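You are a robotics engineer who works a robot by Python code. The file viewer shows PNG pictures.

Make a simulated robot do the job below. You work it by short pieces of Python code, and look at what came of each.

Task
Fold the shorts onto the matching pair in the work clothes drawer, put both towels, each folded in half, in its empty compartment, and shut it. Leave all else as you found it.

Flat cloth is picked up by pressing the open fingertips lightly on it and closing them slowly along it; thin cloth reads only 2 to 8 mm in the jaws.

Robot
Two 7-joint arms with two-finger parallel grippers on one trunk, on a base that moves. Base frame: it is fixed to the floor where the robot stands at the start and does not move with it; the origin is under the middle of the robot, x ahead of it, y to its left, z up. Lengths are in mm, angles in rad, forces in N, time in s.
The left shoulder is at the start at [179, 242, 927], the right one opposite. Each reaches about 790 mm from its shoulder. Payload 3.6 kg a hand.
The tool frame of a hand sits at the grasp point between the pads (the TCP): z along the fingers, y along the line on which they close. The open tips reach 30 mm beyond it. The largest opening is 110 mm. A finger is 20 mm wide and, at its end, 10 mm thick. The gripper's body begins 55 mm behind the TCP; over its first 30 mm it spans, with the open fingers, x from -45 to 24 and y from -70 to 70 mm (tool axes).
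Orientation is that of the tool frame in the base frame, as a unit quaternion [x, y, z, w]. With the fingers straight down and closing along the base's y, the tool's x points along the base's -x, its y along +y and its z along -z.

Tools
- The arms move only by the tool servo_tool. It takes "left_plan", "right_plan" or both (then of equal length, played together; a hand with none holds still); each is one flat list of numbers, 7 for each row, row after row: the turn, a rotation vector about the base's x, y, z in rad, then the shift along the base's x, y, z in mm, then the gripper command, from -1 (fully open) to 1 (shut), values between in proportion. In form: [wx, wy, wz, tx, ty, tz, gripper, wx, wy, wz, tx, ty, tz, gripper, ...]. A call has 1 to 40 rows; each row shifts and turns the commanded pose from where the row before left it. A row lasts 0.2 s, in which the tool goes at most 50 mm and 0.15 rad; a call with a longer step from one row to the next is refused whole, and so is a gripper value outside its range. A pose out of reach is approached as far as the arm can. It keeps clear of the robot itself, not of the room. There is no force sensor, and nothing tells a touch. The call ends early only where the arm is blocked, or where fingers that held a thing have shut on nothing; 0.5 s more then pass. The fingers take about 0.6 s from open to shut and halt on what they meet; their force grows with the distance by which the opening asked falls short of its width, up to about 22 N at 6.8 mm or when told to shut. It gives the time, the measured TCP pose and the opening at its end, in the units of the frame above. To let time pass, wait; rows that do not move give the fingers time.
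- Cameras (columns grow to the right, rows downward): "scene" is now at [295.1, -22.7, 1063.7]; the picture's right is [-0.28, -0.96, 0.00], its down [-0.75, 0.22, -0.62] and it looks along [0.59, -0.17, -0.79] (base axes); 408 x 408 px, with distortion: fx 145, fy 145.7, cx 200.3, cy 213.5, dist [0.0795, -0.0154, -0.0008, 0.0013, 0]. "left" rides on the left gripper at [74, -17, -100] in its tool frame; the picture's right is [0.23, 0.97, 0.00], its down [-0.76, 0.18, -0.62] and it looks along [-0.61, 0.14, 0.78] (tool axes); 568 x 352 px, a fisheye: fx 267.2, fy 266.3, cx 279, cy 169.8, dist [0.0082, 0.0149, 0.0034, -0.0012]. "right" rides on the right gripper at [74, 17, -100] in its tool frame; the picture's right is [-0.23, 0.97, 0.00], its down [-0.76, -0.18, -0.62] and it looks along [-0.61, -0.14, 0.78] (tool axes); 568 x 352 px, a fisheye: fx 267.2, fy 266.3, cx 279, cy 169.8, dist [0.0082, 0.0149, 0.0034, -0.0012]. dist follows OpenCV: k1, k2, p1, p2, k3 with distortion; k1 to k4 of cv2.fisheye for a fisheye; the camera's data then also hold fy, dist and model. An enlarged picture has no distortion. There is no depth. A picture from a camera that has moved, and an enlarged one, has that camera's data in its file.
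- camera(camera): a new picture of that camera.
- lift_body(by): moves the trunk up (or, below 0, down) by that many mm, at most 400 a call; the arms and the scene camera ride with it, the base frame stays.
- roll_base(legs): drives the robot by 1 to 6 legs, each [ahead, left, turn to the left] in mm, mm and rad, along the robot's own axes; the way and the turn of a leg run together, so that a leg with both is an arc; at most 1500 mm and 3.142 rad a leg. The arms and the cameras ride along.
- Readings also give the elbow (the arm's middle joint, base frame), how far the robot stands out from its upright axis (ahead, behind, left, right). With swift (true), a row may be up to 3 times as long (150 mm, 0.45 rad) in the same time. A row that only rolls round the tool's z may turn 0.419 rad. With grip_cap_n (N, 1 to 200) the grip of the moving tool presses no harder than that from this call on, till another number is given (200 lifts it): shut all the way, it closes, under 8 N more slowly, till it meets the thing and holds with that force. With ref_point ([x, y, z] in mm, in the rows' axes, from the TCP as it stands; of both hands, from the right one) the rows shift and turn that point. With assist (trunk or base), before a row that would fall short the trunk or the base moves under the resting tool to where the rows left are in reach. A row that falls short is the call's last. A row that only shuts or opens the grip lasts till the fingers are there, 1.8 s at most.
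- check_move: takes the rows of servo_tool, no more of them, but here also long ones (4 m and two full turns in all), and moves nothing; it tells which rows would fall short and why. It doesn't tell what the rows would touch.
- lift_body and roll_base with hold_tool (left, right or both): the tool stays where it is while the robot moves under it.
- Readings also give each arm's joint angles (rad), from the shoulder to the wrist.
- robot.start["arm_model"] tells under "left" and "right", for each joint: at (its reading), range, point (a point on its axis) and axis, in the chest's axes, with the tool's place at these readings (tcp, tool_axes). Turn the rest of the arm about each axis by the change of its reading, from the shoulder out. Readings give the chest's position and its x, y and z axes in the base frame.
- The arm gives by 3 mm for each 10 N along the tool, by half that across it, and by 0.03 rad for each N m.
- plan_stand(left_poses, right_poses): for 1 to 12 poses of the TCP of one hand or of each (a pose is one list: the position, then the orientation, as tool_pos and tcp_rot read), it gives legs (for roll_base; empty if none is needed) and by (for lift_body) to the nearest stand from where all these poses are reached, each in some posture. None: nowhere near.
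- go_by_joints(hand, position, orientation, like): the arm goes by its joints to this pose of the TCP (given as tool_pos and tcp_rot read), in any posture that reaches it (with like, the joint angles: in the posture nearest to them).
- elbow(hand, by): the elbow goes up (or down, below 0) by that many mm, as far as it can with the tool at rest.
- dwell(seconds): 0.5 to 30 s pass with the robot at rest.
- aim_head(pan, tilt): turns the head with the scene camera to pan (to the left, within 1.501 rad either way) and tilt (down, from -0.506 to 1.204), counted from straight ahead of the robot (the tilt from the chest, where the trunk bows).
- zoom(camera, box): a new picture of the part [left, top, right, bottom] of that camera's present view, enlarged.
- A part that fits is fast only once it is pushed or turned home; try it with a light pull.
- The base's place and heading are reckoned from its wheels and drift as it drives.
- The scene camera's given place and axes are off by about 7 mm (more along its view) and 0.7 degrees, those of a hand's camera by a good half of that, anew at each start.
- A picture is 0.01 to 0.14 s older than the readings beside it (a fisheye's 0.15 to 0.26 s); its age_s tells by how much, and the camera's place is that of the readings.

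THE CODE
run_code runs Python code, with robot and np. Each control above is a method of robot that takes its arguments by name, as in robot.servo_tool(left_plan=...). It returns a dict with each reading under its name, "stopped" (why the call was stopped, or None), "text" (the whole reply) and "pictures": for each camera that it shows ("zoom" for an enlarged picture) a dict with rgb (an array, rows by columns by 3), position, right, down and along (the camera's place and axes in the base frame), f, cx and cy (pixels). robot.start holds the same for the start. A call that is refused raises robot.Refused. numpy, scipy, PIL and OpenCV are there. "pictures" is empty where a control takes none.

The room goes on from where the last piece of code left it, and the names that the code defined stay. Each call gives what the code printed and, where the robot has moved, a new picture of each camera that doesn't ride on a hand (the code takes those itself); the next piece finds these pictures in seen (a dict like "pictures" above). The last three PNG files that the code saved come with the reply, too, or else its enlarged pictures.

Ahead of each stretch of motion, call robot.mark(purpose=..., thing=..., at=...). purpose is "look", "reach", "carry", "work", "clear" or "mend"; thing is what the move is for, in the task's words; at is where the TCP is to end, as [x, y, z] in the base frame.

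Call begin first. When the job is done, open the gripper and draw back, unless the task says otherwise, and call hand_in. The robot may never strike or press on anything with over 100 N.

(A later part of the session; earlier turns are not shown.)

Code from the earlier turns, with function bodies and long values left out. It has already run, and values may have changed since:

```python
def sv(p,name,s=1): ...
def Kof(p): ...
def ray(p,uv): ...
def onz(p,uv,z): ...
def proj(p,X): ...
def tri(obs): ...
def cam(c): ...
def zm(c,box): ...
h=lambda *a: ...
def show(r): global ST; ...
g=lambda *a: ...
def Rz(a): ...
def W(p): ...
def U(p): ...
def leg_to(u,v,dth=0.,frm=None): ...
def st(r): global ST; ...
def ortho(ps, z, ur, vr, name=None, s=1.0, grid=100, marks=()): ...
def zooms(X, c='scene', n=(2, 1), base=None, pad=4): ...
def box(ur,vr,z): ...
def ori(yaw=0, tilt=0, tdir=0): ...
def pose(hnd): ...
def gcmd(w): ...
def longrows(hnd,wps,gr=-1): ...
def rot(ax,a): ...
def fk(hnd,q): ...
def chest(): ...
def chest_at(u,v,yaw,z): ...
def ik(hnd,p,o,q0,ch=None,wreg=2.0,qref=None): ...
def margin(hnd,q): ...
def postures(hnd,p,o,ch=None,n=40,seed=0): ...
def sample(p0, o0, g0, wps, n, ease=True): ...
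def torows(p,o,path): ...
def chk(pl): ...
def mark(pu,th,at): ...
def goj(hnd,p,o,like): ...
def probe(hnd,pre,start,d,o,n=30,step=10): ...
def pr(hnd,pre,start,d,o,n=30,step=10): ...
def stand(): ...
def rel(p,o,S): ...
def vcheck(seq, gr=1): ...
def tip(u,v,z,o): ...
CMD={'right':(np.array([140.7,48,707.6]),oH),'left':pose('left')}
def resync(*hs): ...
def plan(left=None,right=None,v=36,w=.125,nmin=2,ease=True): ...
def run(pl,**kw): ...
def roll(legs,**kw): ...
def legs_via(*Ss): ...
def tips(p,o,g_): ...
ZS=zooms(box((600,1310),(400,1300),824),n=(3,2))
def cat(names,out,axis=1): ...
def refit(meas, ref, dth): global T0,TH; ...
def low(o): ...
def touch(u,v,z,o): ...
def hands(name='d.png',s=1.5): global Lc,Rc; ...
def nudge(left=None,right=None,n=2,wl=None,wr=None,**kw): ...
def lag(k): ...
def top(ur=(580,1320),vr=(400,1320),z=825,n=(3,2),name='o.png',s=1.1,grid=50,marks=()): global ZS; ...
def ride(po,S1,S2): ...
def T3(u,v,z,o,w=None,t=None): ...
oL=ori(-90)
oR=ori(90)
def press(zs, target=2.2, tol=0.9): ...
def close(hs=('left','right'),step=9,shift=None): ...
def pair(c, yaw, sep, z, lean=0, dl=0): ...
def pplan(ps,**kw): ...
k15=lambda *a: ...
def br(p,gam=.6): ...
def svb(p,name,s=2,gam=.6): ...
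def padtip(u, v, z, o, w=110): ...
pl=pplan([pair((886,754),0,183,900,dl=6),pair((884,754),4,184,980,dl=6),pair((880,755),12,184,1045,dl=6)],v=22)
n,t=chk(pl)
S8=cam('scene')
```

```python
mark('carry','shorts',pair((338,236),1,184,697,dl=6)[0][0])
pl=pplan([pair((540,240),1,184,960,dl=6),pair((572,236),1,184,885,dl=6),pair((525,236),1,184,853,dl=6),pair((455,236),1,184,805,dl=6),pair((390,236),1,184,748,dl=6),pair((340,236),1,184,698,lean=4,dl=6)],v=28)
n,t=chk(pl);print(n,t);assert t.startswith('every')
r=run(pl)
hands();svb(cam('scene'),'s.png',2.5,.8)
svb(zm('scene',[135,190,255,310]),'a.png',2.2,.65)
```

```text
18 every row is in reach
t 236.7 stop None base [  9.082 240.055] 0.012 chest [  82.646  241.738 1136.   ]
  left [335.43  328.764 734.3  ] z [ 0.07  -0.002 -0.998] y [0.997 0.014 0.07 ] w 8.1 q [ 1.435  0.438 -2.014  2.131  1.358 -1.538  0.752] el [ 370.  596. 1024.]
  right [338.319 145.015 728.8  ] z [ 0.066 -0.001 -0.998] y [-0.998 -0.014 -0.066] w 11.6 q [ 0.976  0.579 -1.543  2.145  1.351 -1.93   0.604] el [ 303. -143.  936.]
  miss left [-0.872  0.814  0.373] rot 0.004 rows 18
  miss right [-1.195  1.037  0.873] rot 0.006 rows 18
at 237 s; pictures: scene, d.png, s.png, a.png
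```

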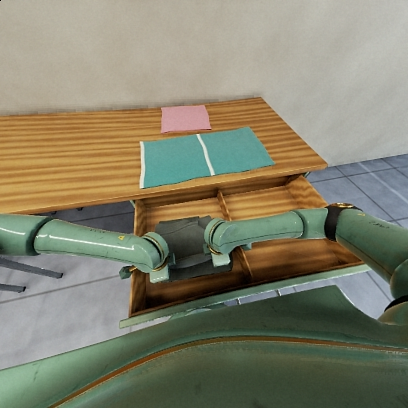

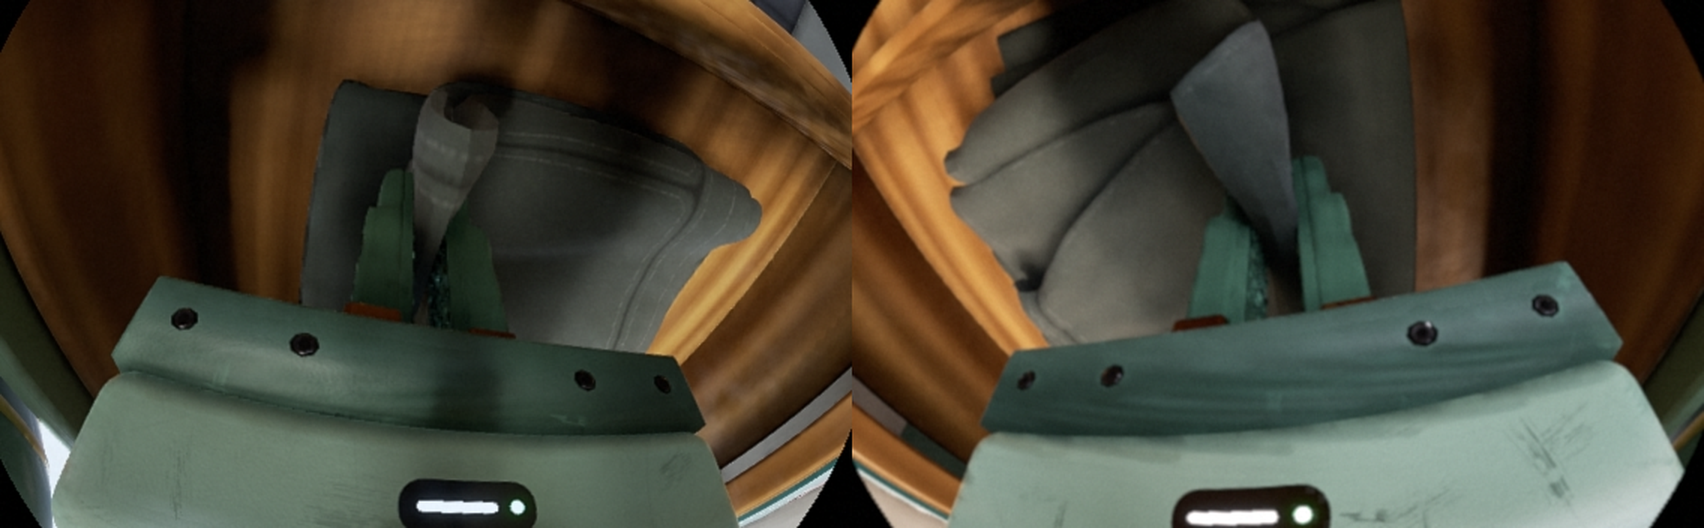

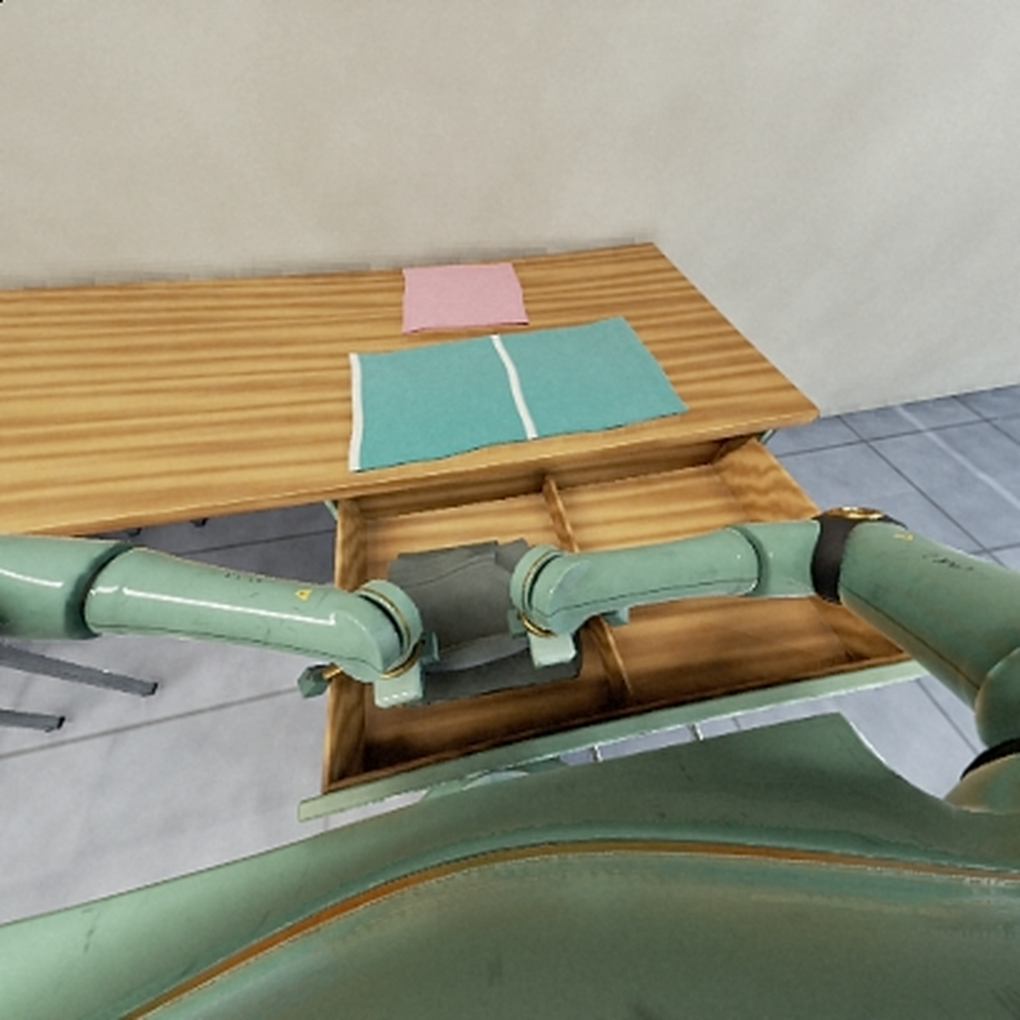

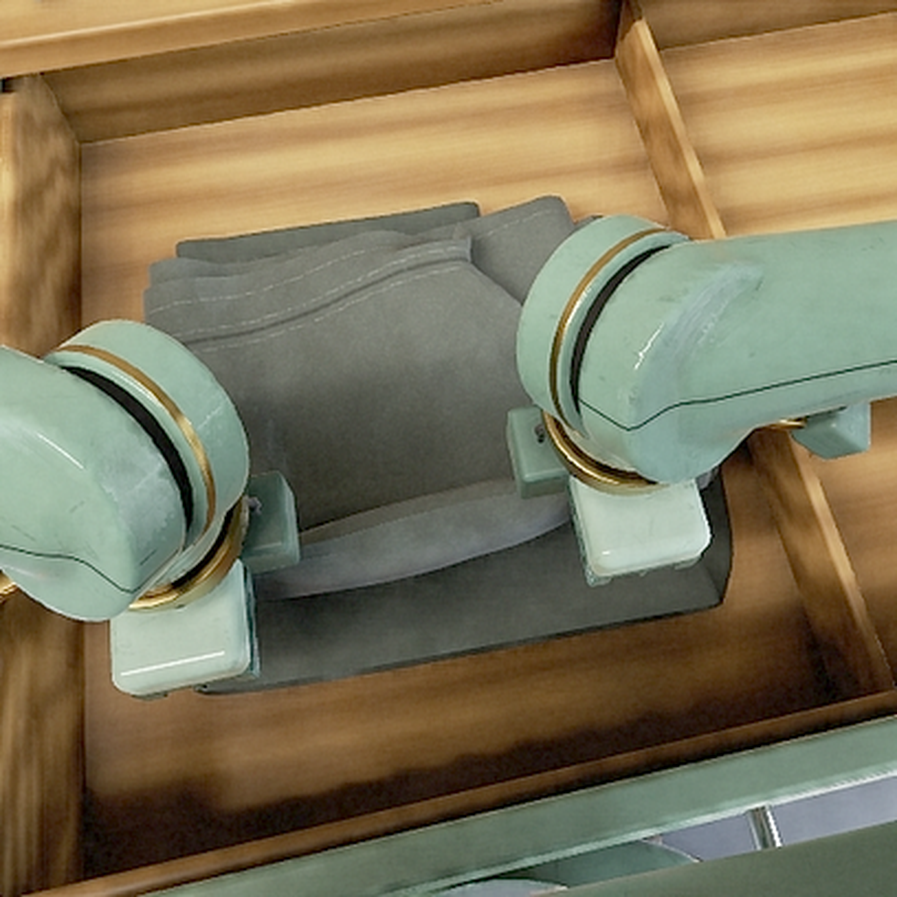

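```python
St=(440,612,-72)
oTL=ori(-180);oTR=ori(0)
hL=rel(*tip(915,140,905,oTL),St);hR=rel(*tip(670,130,905,oTR),St);print(hL[0],hR[0])
a,b=pair((326,236),1,184,703,lean=4,dl=6);a2,b2=pair((335,236),1,200,800,lean=2,dl=6)
mark('clear','shorts',hL[0])
pl=plan(left=[a+(80,3.5),a2+(80,),T3(470,440,890,ori(-100),80),hL+(80,)],right=[b+(80,3.5),b2+(80,),T3(450,190,890,ori(80),80),hR+(80,)],v=36)
n,t=chk(pl);print(n,t);assert t.startswith('every')
r=run(pl)
svb(zm('scene',[135,190,255,310]),'a.png',2.2,.65)
_=top(ur=(150,750),vr=(-100,550),z=685,s=1.4,n=(2,2))
```

```text
[601.05  553.077 935.   ] [537.689 316.201 935.   ]
18 every row is in reach
t 240.9 stop None base [  8.984 240.033] 0.012 chest [  82.916  241.902 1135.7  ]
  left [601.253 553.937 935.5  ] z [-0.003 -0.003 -1.   ] y [ 0.955 -0.298 -0.002] w 79.8 q [ 1.791  0.761 -1.627  1.333  2.192 -1.862 -0.726] el [ 341.  682. 1136.]
  right [536.744 316.68  934.9  ] z [-0.001  0.004 -1.   ] y [-0.955  0.297  0.002] w 80.0 q [ 1.602 -0.08  -1.333  1.161  2.056 -2.143  0.688] el [ 409.   58. 1087.]
  miss left [0.203 0.86  0.5  ] rot 0.004 rows 18
  miss right [-0.946  0.479 -0.1  ] rot 0.005 rows 18
at 241 s; pictures: scene, a.png, o.png
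```

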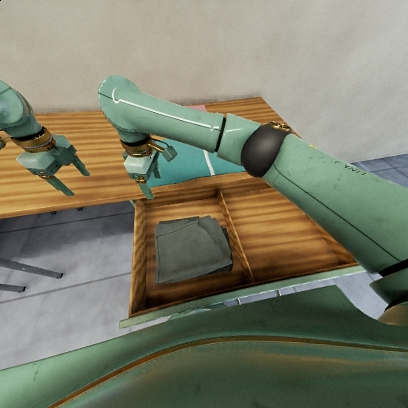

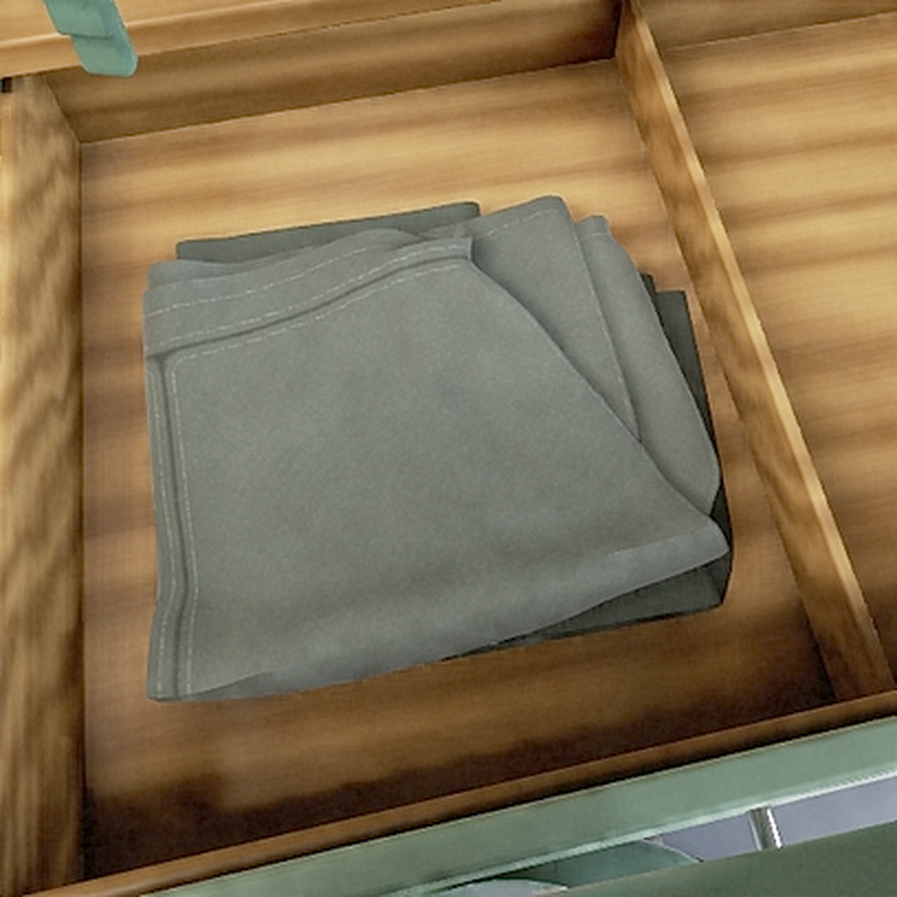

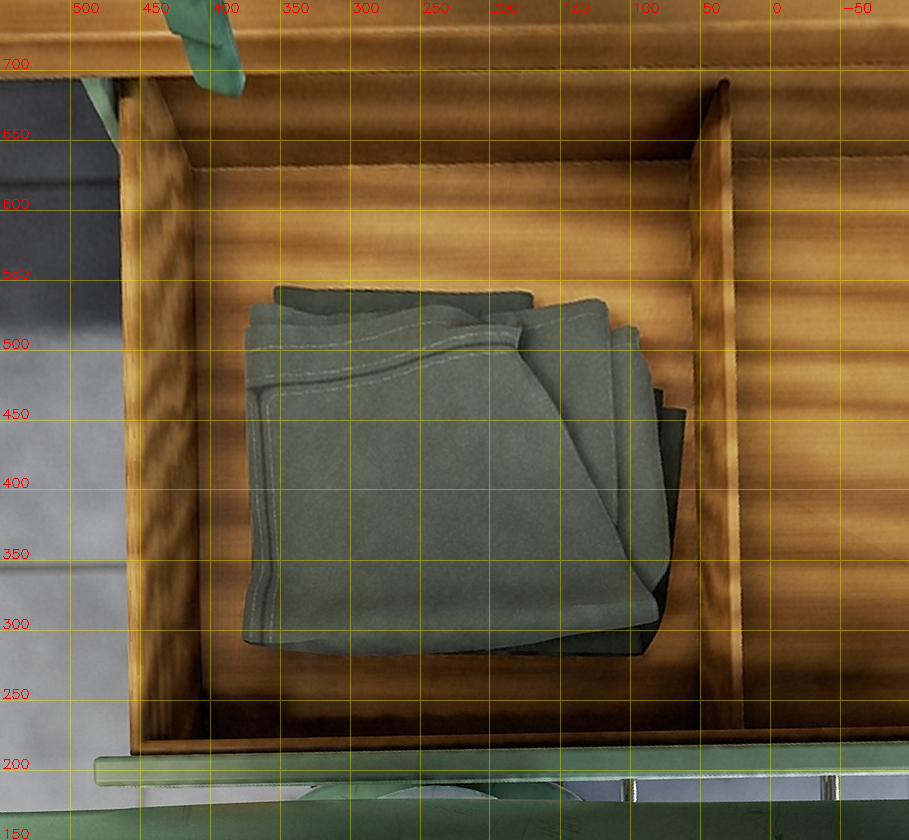

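```python
refit((400,415),(402,422),.012);print(stand())
mark('reach','teal towel',[935,97,855])
r=roll(legs_via((10,650,0),(428,618,-72)))
r=st(robot.aim_head(pan=0.2,tilt=0.85))
hands();svb(cam('scene'),'s.png',2,.9)
_=top(ur=(560,1320),vr=(-300,520),z=823,s=1.2,n=(3,2))
```

```text
(np.float64(8.912919205266872), np.float64(251.7376513985771), np.float64(0.0))
t 249.5 stop None base [446.306 620.528] -1.21 chest [ 465.278  555.668 1135.5  ]
  left [933.378 172.997 934.7  ] z [-0.004  0.001 -1.   ] y [ 0.042 -0.999 -0.002] w 79.8 q [ 1.791  0.763 -1.628  1.337  2.189 -1.861 -0.724] el [ 967.  462. 1136.]
  right [688.449 153.728 934.8  ] z [ 0.002  0.    -1.   ] y [-0.042  0.999  0.   ] w 80.0 q [ 1.602 -0.082 -1.333  1.159  2.058 -2.143  0.688] el [ 403.  187. 1087.]
t 250.8 stop None base [446.187 620.605] -1.21 chest [ 465.208  556.472 1135.5  ]
  left [933.308 173.8   935.   ] z [-0.004  0.001 -1.   ] y [ 0.042 -0.999 -0.002] w 79.8 q [ 1.791  0.764 -1.627  1.337  2.189 -1.859 -0.724] el [ 967.  462. 1136.]
  right [688.378 154.532 934.9  ] z [ 0.002  0.    -1.   ] y [-0.044  0.999  0.   ] w 80.0 q [ 1.602 -0.082 -1.333  1.159  2.058 -2.143  0.688] el [ 403.  187. 1087.]
at 251 s; pictures: scene, d.png, s.png, o.png
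```

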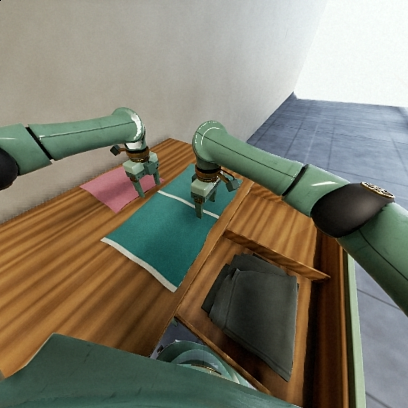

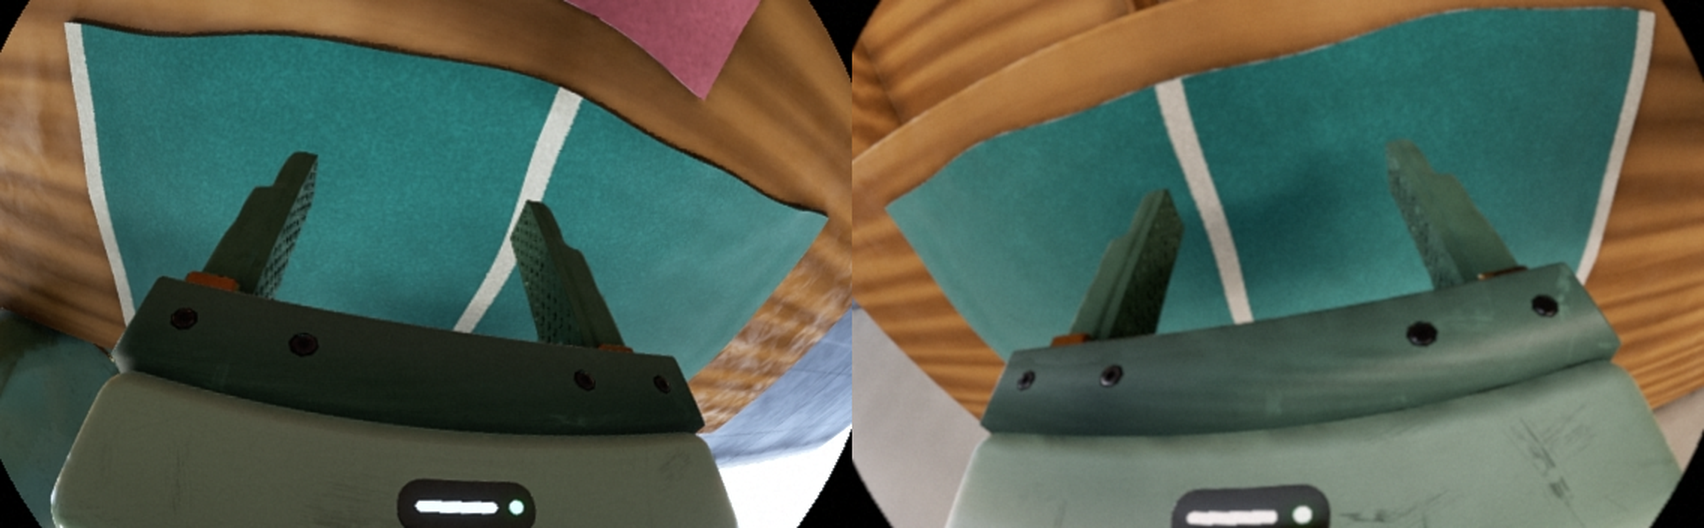

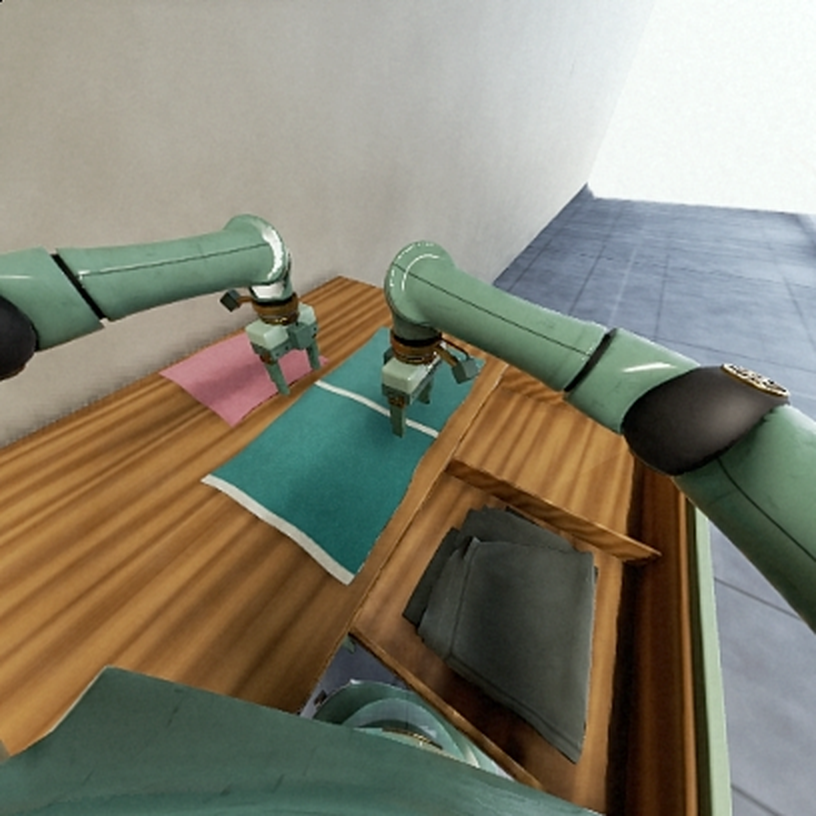

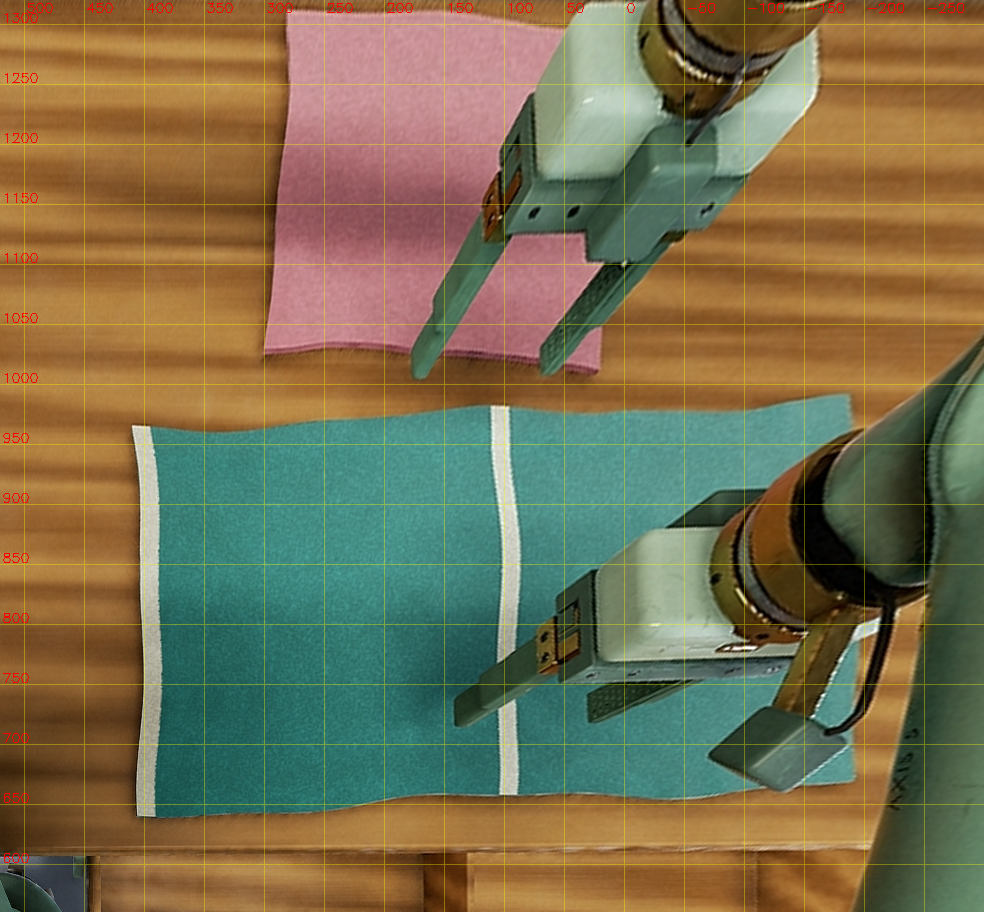

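```python
print('L',U(onz(Lc,[k15(561,86),k15(65,23),k15(828,214)],823)))
print('R',U(onz(Rc,[k15(1182-852,77),k15(1655-852,12),k15(886-852,206)],823)))
oTL=ori(-178.3);oTR=ori(1.7)
Sx=stand();print(Sx)
def rpair(f,l,sep,z,dyaw=0,**kw):
    S=stand();c=Rz(np.radians(S[2])).apply([f,l,0])+[S[0],S[1],0];return pair(c,S[2]+dyaw,sep,z,**kw)
seq=[(Sx,tip(957,113,822,oTL),tip(681,105,820,oTR)),(Sx,tip(950,130,950,oTL),tip(674,122,947,oTR)),(Sx,)+rpair(560,80,276,1050,-8),(Sx,)+rpair(520,30,276,1125,0)]
print(vcheck(seq))
```

```text
L [[ 977.925  106.234  823.   ]
 [ 960.301  407.546  823.   ]
 [ 990.113 -195.014  823.   ]]
R [[ 652.635  113.787  823.   ]
 [ 631.108  415.388  823.   ]
 [ 667.114 -174.896  823.   ]]
(np.float64(446.1871452043337), np.float64(620.6051361094376), np.float64(-69.32789321082961))
every row is in reach
at 251 s; pictures: scene
```

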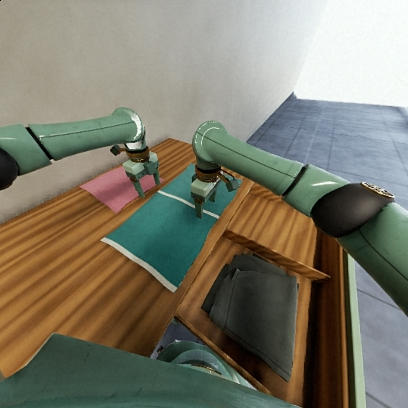

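```python
mark('reach','teal towel',[955,110,851])
pl=plan(left=[T3(954,112,845,oTL,70,4),T3(955,110,821,oTL,70,3)],right=[T3(679,109,843,oTR,70,4),T3(678,107,817,oTR,70,3)],v=24)
n,t=chk(pl);print(n,t);assert t.startswith('every')
r=run(pl)
press(('left','right'),target=2.2,tol=1.1)
mark('work','teal towel',CMD['left'][0])
r=close(step=10)
hands();_=top(ur=(560,1120),vr=(-300,520),z=823,s=1.2,n=(3,2))
```

```text
8 every row is in reach
t 253.2 stop None base [446.285 620.626] -1.208 chest [ 464.047  558.063 1135.9  ]
  left [955.093 111.08  857.6  ] z [ 0.006  0.001 -1.   ] y [ 0.034 -0.999 -0.001] w 69.3 q [ 1.616  0.463 -1.557  0.745  2.04  -1.723 -1.08 ] el [ 905.  392. 1088.]
  right [677.148 108.334 850.5  ] z [ 0.006 -0.001 -1.   ] y [-0.032  0.999 -0.001] w 69.9 q [ 1.449 -0.094 -1.312  0.942  1.782 -1.955  0.379] el [ 402.  198. 1042.]
  miss left [0.093 1.08  6.6  ] rot 0.007 rows 8
  miss right [-0.852  1.334  3.5  ] rot 0.007 rows 8
t 253.9 stop None base [446.208 620.507] -1.21 chest [ 464.635  556.757 1135.8  ]
  left [954.939 110.842 858.4  ] z [ 0.004  0.    -1.   ] y [ 0.034 -0.999 -0.   ] w 69.6 q [ 1.618  0.469 -1.555  0.759  2.042 -1.728 -1.072] el [ 907.  394. 1089.]
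  right [677.33  107.964 850.6  ] z [ 0.004 -0.001 -1.   ] y [-0.032  0.999 -0.002] w 70.2 q [ 1.449 -0.093 -1.312  0.948  1.785 -1.958  0.384] el [ 401.  198. 1042.]
  miss left [-0.061  0.842  3.   ] rot 0.006 rows 1
  miss right [-0.67   0.964  2.3  ] rot 0.005 rows 1
{'left': array([-0.061,  0.842,  3.   ]), 'right': array([-0.67 ,  0.964,  2.3  ])}
t 261.6 stop None base [446.285 620.626] -1.21 chest [ 464.558  556.639 1135.9  ]
  left [954.905 110.528 858.4  ] z [ 0.001 -0.008 -1.   ] y [ 0.028 -1.     0.008] w 4.6 q [ 1.616  0.478 -1.55   0.771  2.035 -1.717 -1.079] el [ 908.  395. 1088.]
  right [678.063 107.406 850.3  ] z [-0.002  0.002 -1.   ] y [-0.032  0.999  0.002] w 6.7 q [ 1.452 -0.101 -1.312  0.93   1.787 -1.963  0.38 ] el [ 404.  199. 1043.]
{'left': array([-0.095,  0.528,  3.   ]), 'right': array([0.063, 0.406, 2.   ])}
at 262 s; pictures: scene, d.png, o.png
```

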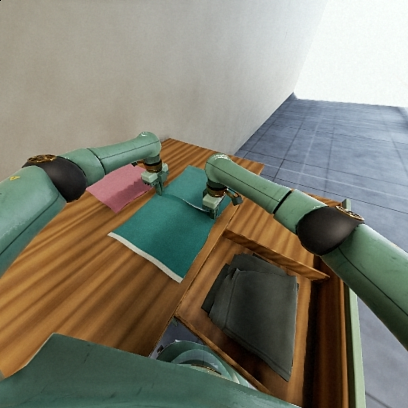

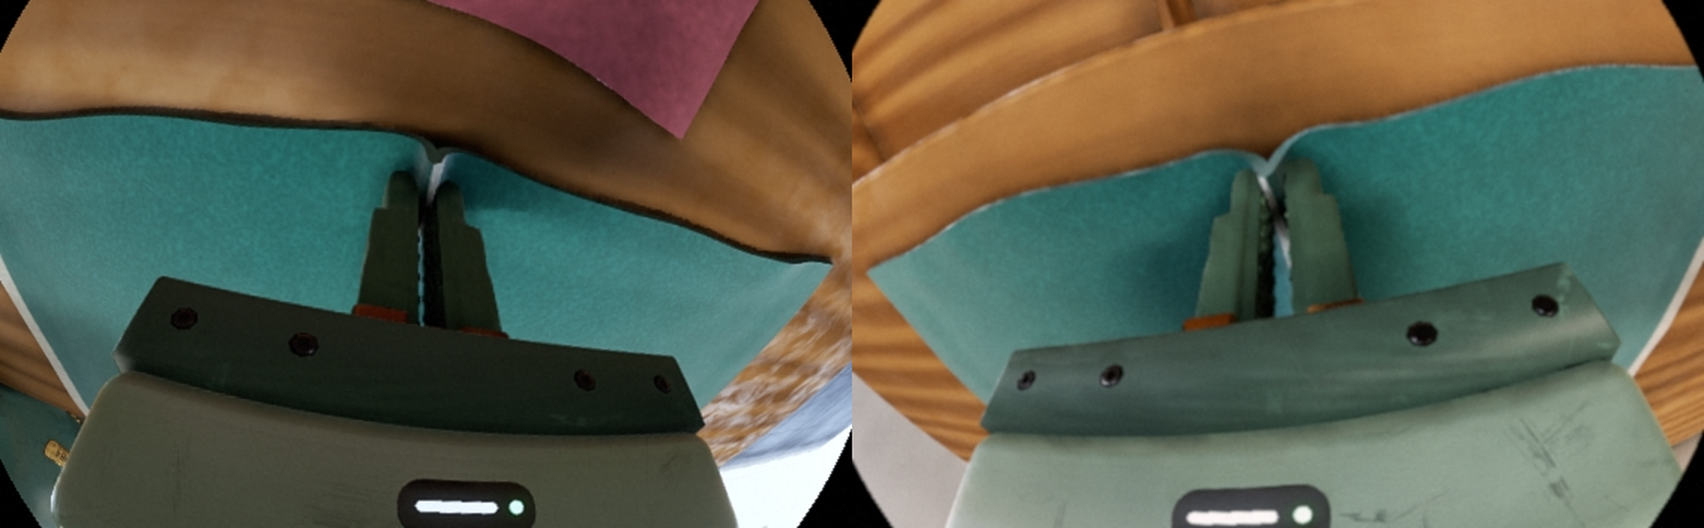

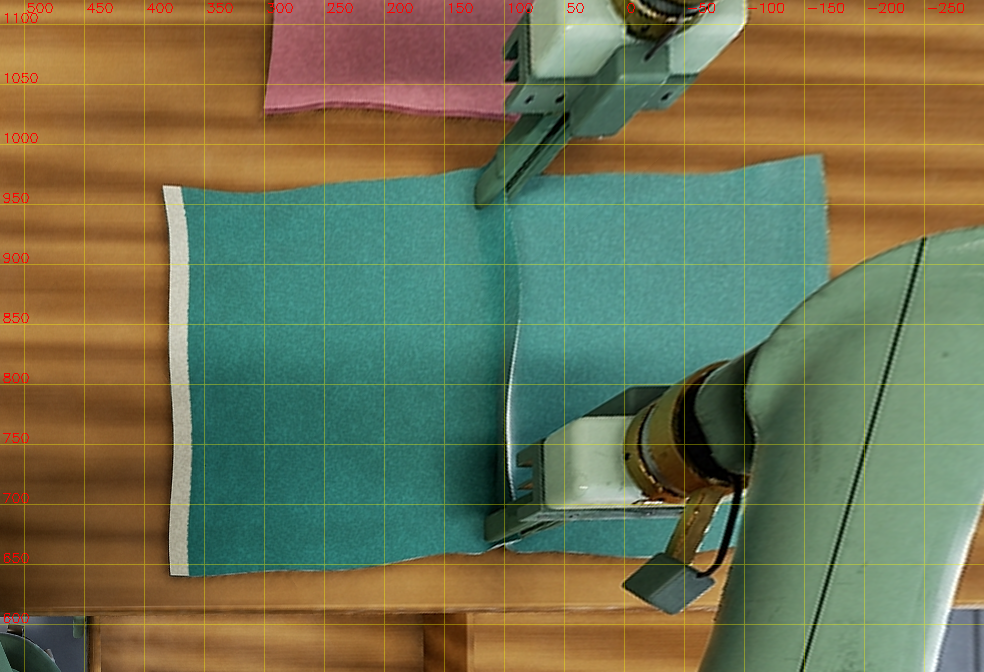

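```python
fin=rpair(520,30,279,1122,0,dl=7)
mark('carry','teal towel',fin[0][0])
pl=pplan([(tip(952,122,950,oTL),tip(674,119,943,oTR)),rpair(580,110,279,1060,-12,dl=7),fin],v=30)
n,t=chk(pl);print(n,t);assert t.startswith('every')
r=run(pl)
hands();svb(cam('scene'),'s.png',2.2,.9)
```

```text
13 every row is in reach
t 264.8 stop None base [446.285 620.626] -1.208 chest [ 465.152  556.255 1135.   ]
  left [ 788.783  194.657 1159.3  ] z [ 0.006 -0.    -1.   ] y [ 0.347 -0.938  0.002] w 4.6 q [ 2.377  0.543 -1.789  1.447  2.824 -2.171  0.073] el [ 909.  450. 1287.]
  right [ 527.653   96.207 1152.1  ] z [ 0.002 -0.001 -1.   ] y [-0.351  0.937 -0.002] w 6.1 q [ 2.145  0.37  -1.447  1.372  2.793 -2.409  0.419] el [ 263.  163. 1245.]
  miss left [0.341 0.714 0.3  ] rot 0.009 rows 13
  miss right [0.248 0.756 0.1  ] rot 0.004 rows 13
at 266 s; pictures: scene, d.png, s.png
```

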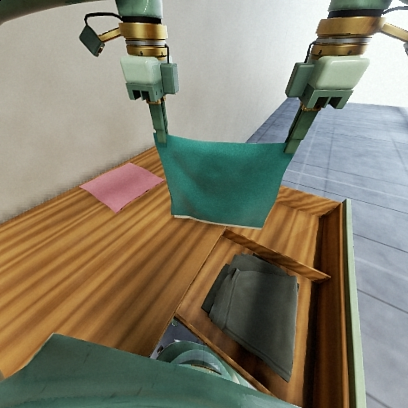

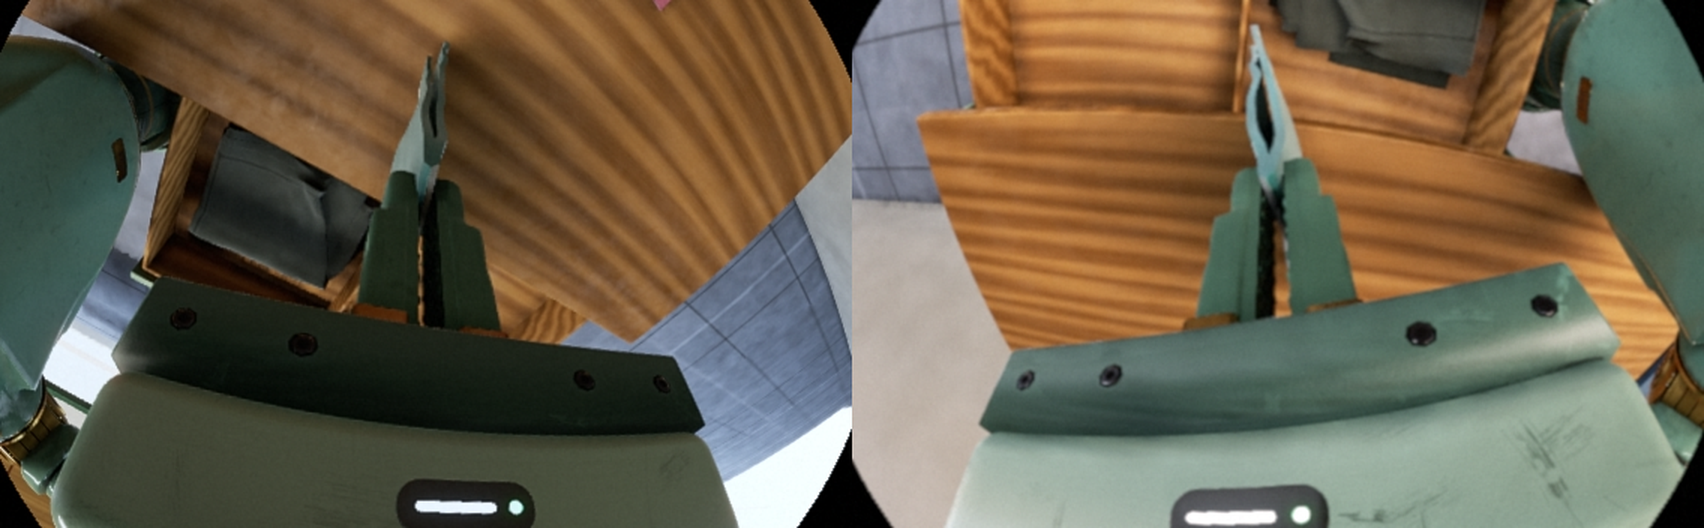

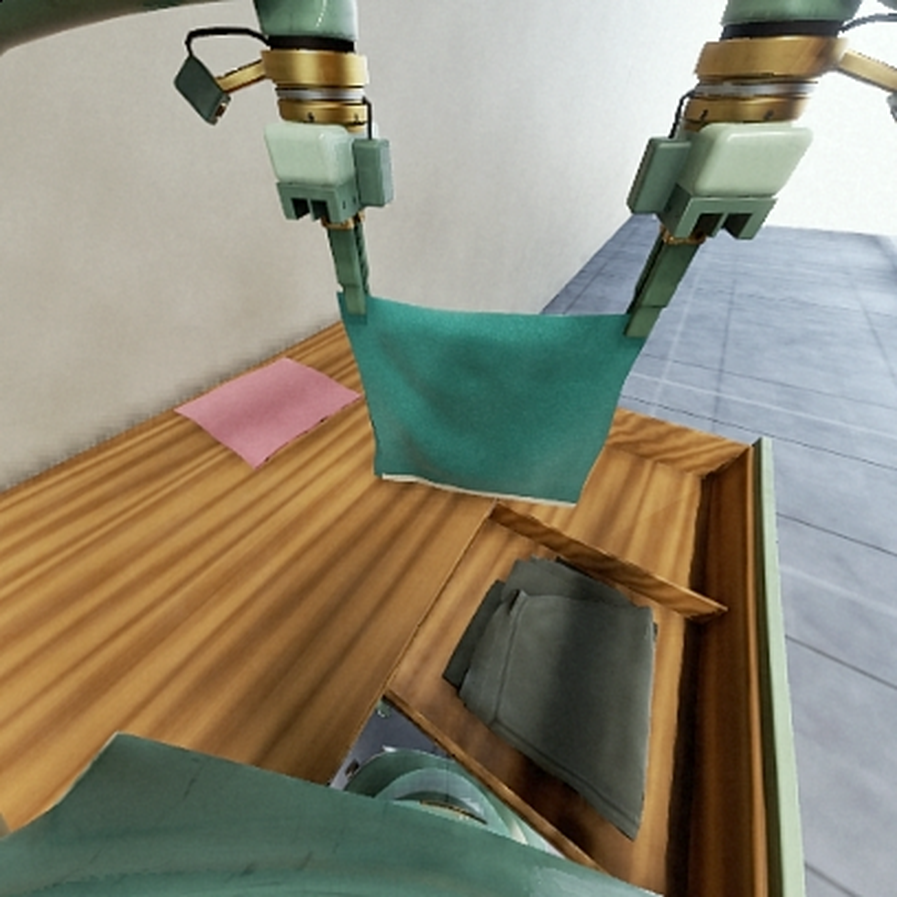

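```python
import inspect
print(stand())
print(pose('left'), pose('right'))
p=cam('scene'); sv(p,'s.png') if False else None
svb(p,'s.png',2.5,1.0)
```

```text
(np.float64(446.2849064082479), np.float64(620.6261776637828), np.float64(-69.21330165180345))
(array([ 788.783,  194.657, 1159.3  ]), Rotation.from_matrix(array([[ 0.938,  0.347,  0.006],
                            [ 0.347, -0.938, -0.   ],
                            [ 0.006,  0.002, -1.   ]]))) (array([ 527.653,   96.207, 1152.1  ]), Rotation.from_matrix(array([[-0.937, -0.351,  0.002],
                            [-0.351,  0.937, -0.001],
                            [-0.002, -0.002, -1.   ]])))
at 267 s; pictures: s.png
```

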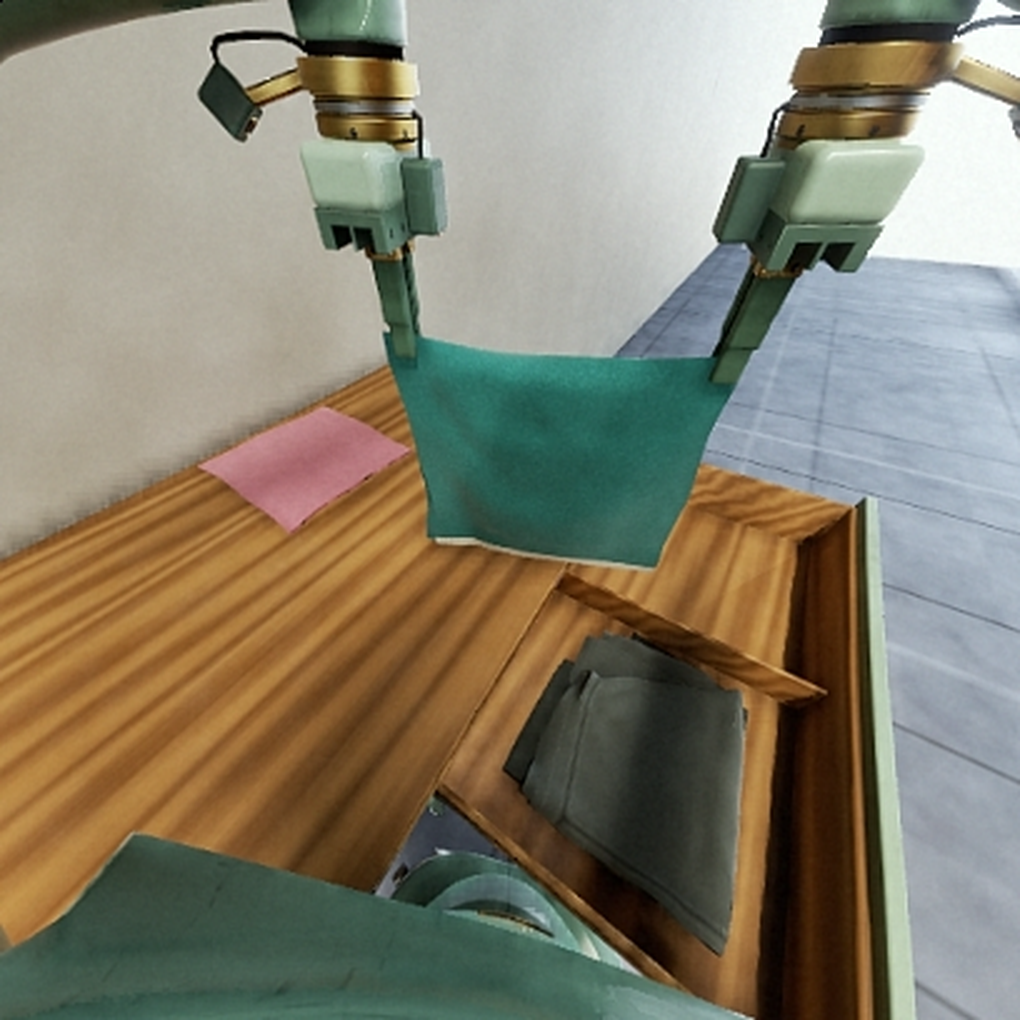

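```python
print({k:v for k,v in ST.items() if k not in('text','pictures')})
for S in [(0,-145,0),(10,-175,0),(-20,-145,0)]:
    seq=[]
    for u,z,le in [(590,1000,0),(590,935,0),(540,880,2),(470,815,4),(400,750,4),(335,685,4)]:
        a,b=pair((u,-142),0,279,z,lean=le,dl=6);seq.append((S,a,b))
    print(S,vcheck(seq))
```

```text
{'stopped': None, 'clock': 264.8, 'left_tool_pos': [861.1, 2.3, 1159.3], 'left_tcp_rot': [0.997, 0.071, 0.003, 0.001], 'left_gripper_width': 4.6, 'left_joint angles': [2.377, 0.543, -1.789, 1.447, 2.824, -2.171, 0.073], 'left_elbow': [1032.0, 227.2, 1286.9], 'right_tool_pos': [585.1, -39.0, 1152.1], 'right_tcp_rot': [-0.073, 0.997, -0.001, 0.001], 'right_gripper_width': 6.1, 'right_joint angles': [2.145, 0.37, -1.447, 1.372, 2.793, -2.409, 0.419], 'right_elbow': [340.0, 81.9, 1245.0], 'trunk travel left (down, up)': [-249.0, 514.0], 'robot x, y, heading': [615.9, 490.8, -1.42], 'stands out': [580.0, 320.0, 450.0, 400.0], 'chest position': [620.8, 423.9, 1135.0], 'chest axes': [[0.1423, -0.9697, -0.1984], [0.9894, 0.1452, -0.0001], [0.0289, -0.1963, 0.9801]], 'head pan, tilt': [0.202, 0.85], "left joints allow a turn about the tool's z of": [3.316, -3.142], "right joints allow a turn about the tool's z of": [2.967, -3.665], 'cut short': 'leg 2'}
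(0, -145, 0) every row is in reach
(10, -175, 0) every row is in reach
(-20, -145, 0) every row is in reach
at 267 s; pictures: scene
```

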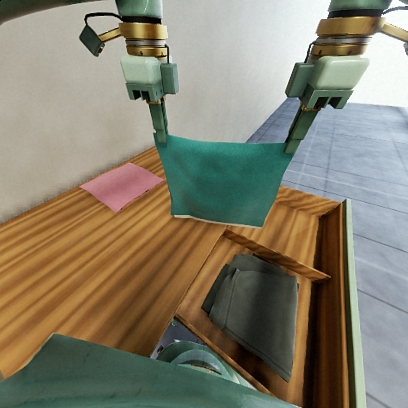

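```python
mark('carry','teal towel',(510,-280,1152))
r=roll(legs_via((0,620,0),(-10,-172,0)))
print(stand(),pose('left')[0],pose('right')[0])
st(robot.aim_head(pan=0.0,tilt=0.9))
svb(cam('scene'),'s.png',2.5,1.0)
```

```text
t 275.1 stop None base [  -4.259 -196.059] 0.021 chest [  64.499 -192.819 1134.9  ]
  left [ 512.128   -5.129 1158.8  ] z [ 0.001  0.004 -1.   ] y [1.    0.028 0.001] w 4.6 q [ 2.379  0.541 -1.791  1.445  2.824 -2.169  0.079] el [ 308.  191. 1287.]
  right [ 519.91  -284.138 1151.8  ] z [ 0.001  0.002 -1.   ] y [-1.    -0.025 -0.001] w 6.1 q [ 2.145  0.372 -1.447  1.374  2.793 -2.409  0.419] el [ 370. -514. 1245.]
(np.float64(-4.25856878520525), np.float64(-196.0590903315485), np.float64(1.2032113697747282)) [ 512.128   -5.129 1158.8  ] [ 519.91  -284.138 1151.8  ]
t 276.3 stop None base [  -4.322 -195.766] 0.021 chest [  64.303 -192.861 1135.   ]
  left [ 511.834   -5.192 1159.   ] z [-0.001  0.006 -1.   ] y [ 1.     0.028 -0.001] w 4.6 q [ 2.379  0.541 -1.791  1.445  2.824 -2.169  0.079] el [ 308.  191. 1287.]
  right [ 519.714 -284.18  1152.   ] z [ 0.001  0.002 -1.   ] y [-1.    -0.025 -0.001] w 6.1 q [ 2.145  0.372 -1.447  1.374  2.793 -2.409  0.419] el [ 370. -514. 1245.]
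at 276 s; pictures: scene, s.png
```

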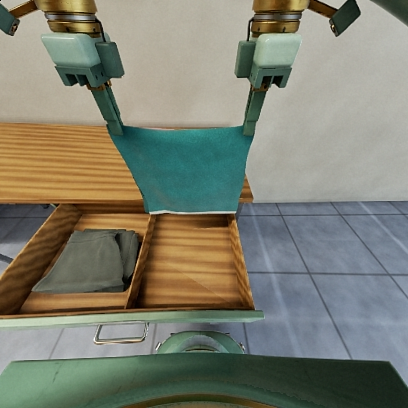

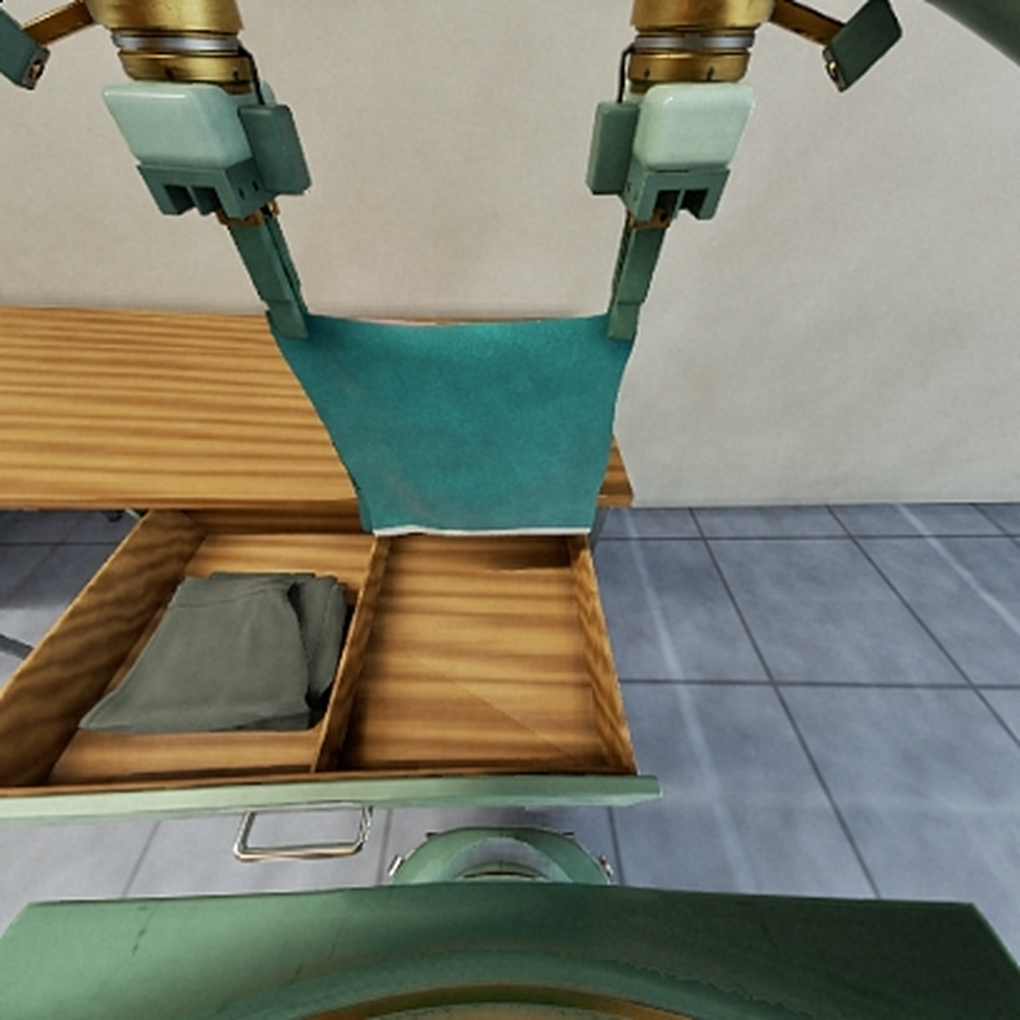

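```python
top(ur=(100,750),vr=(-450,200),z=662,n=(2,2),name='o.png',s=1.5)
ortho(ZS,778,(100,750),(-450,200),'o2.png',s=1.5,grid=50)
hands()
```

```text
at 276 s; pictures: o.png, o2.png, d.png
```

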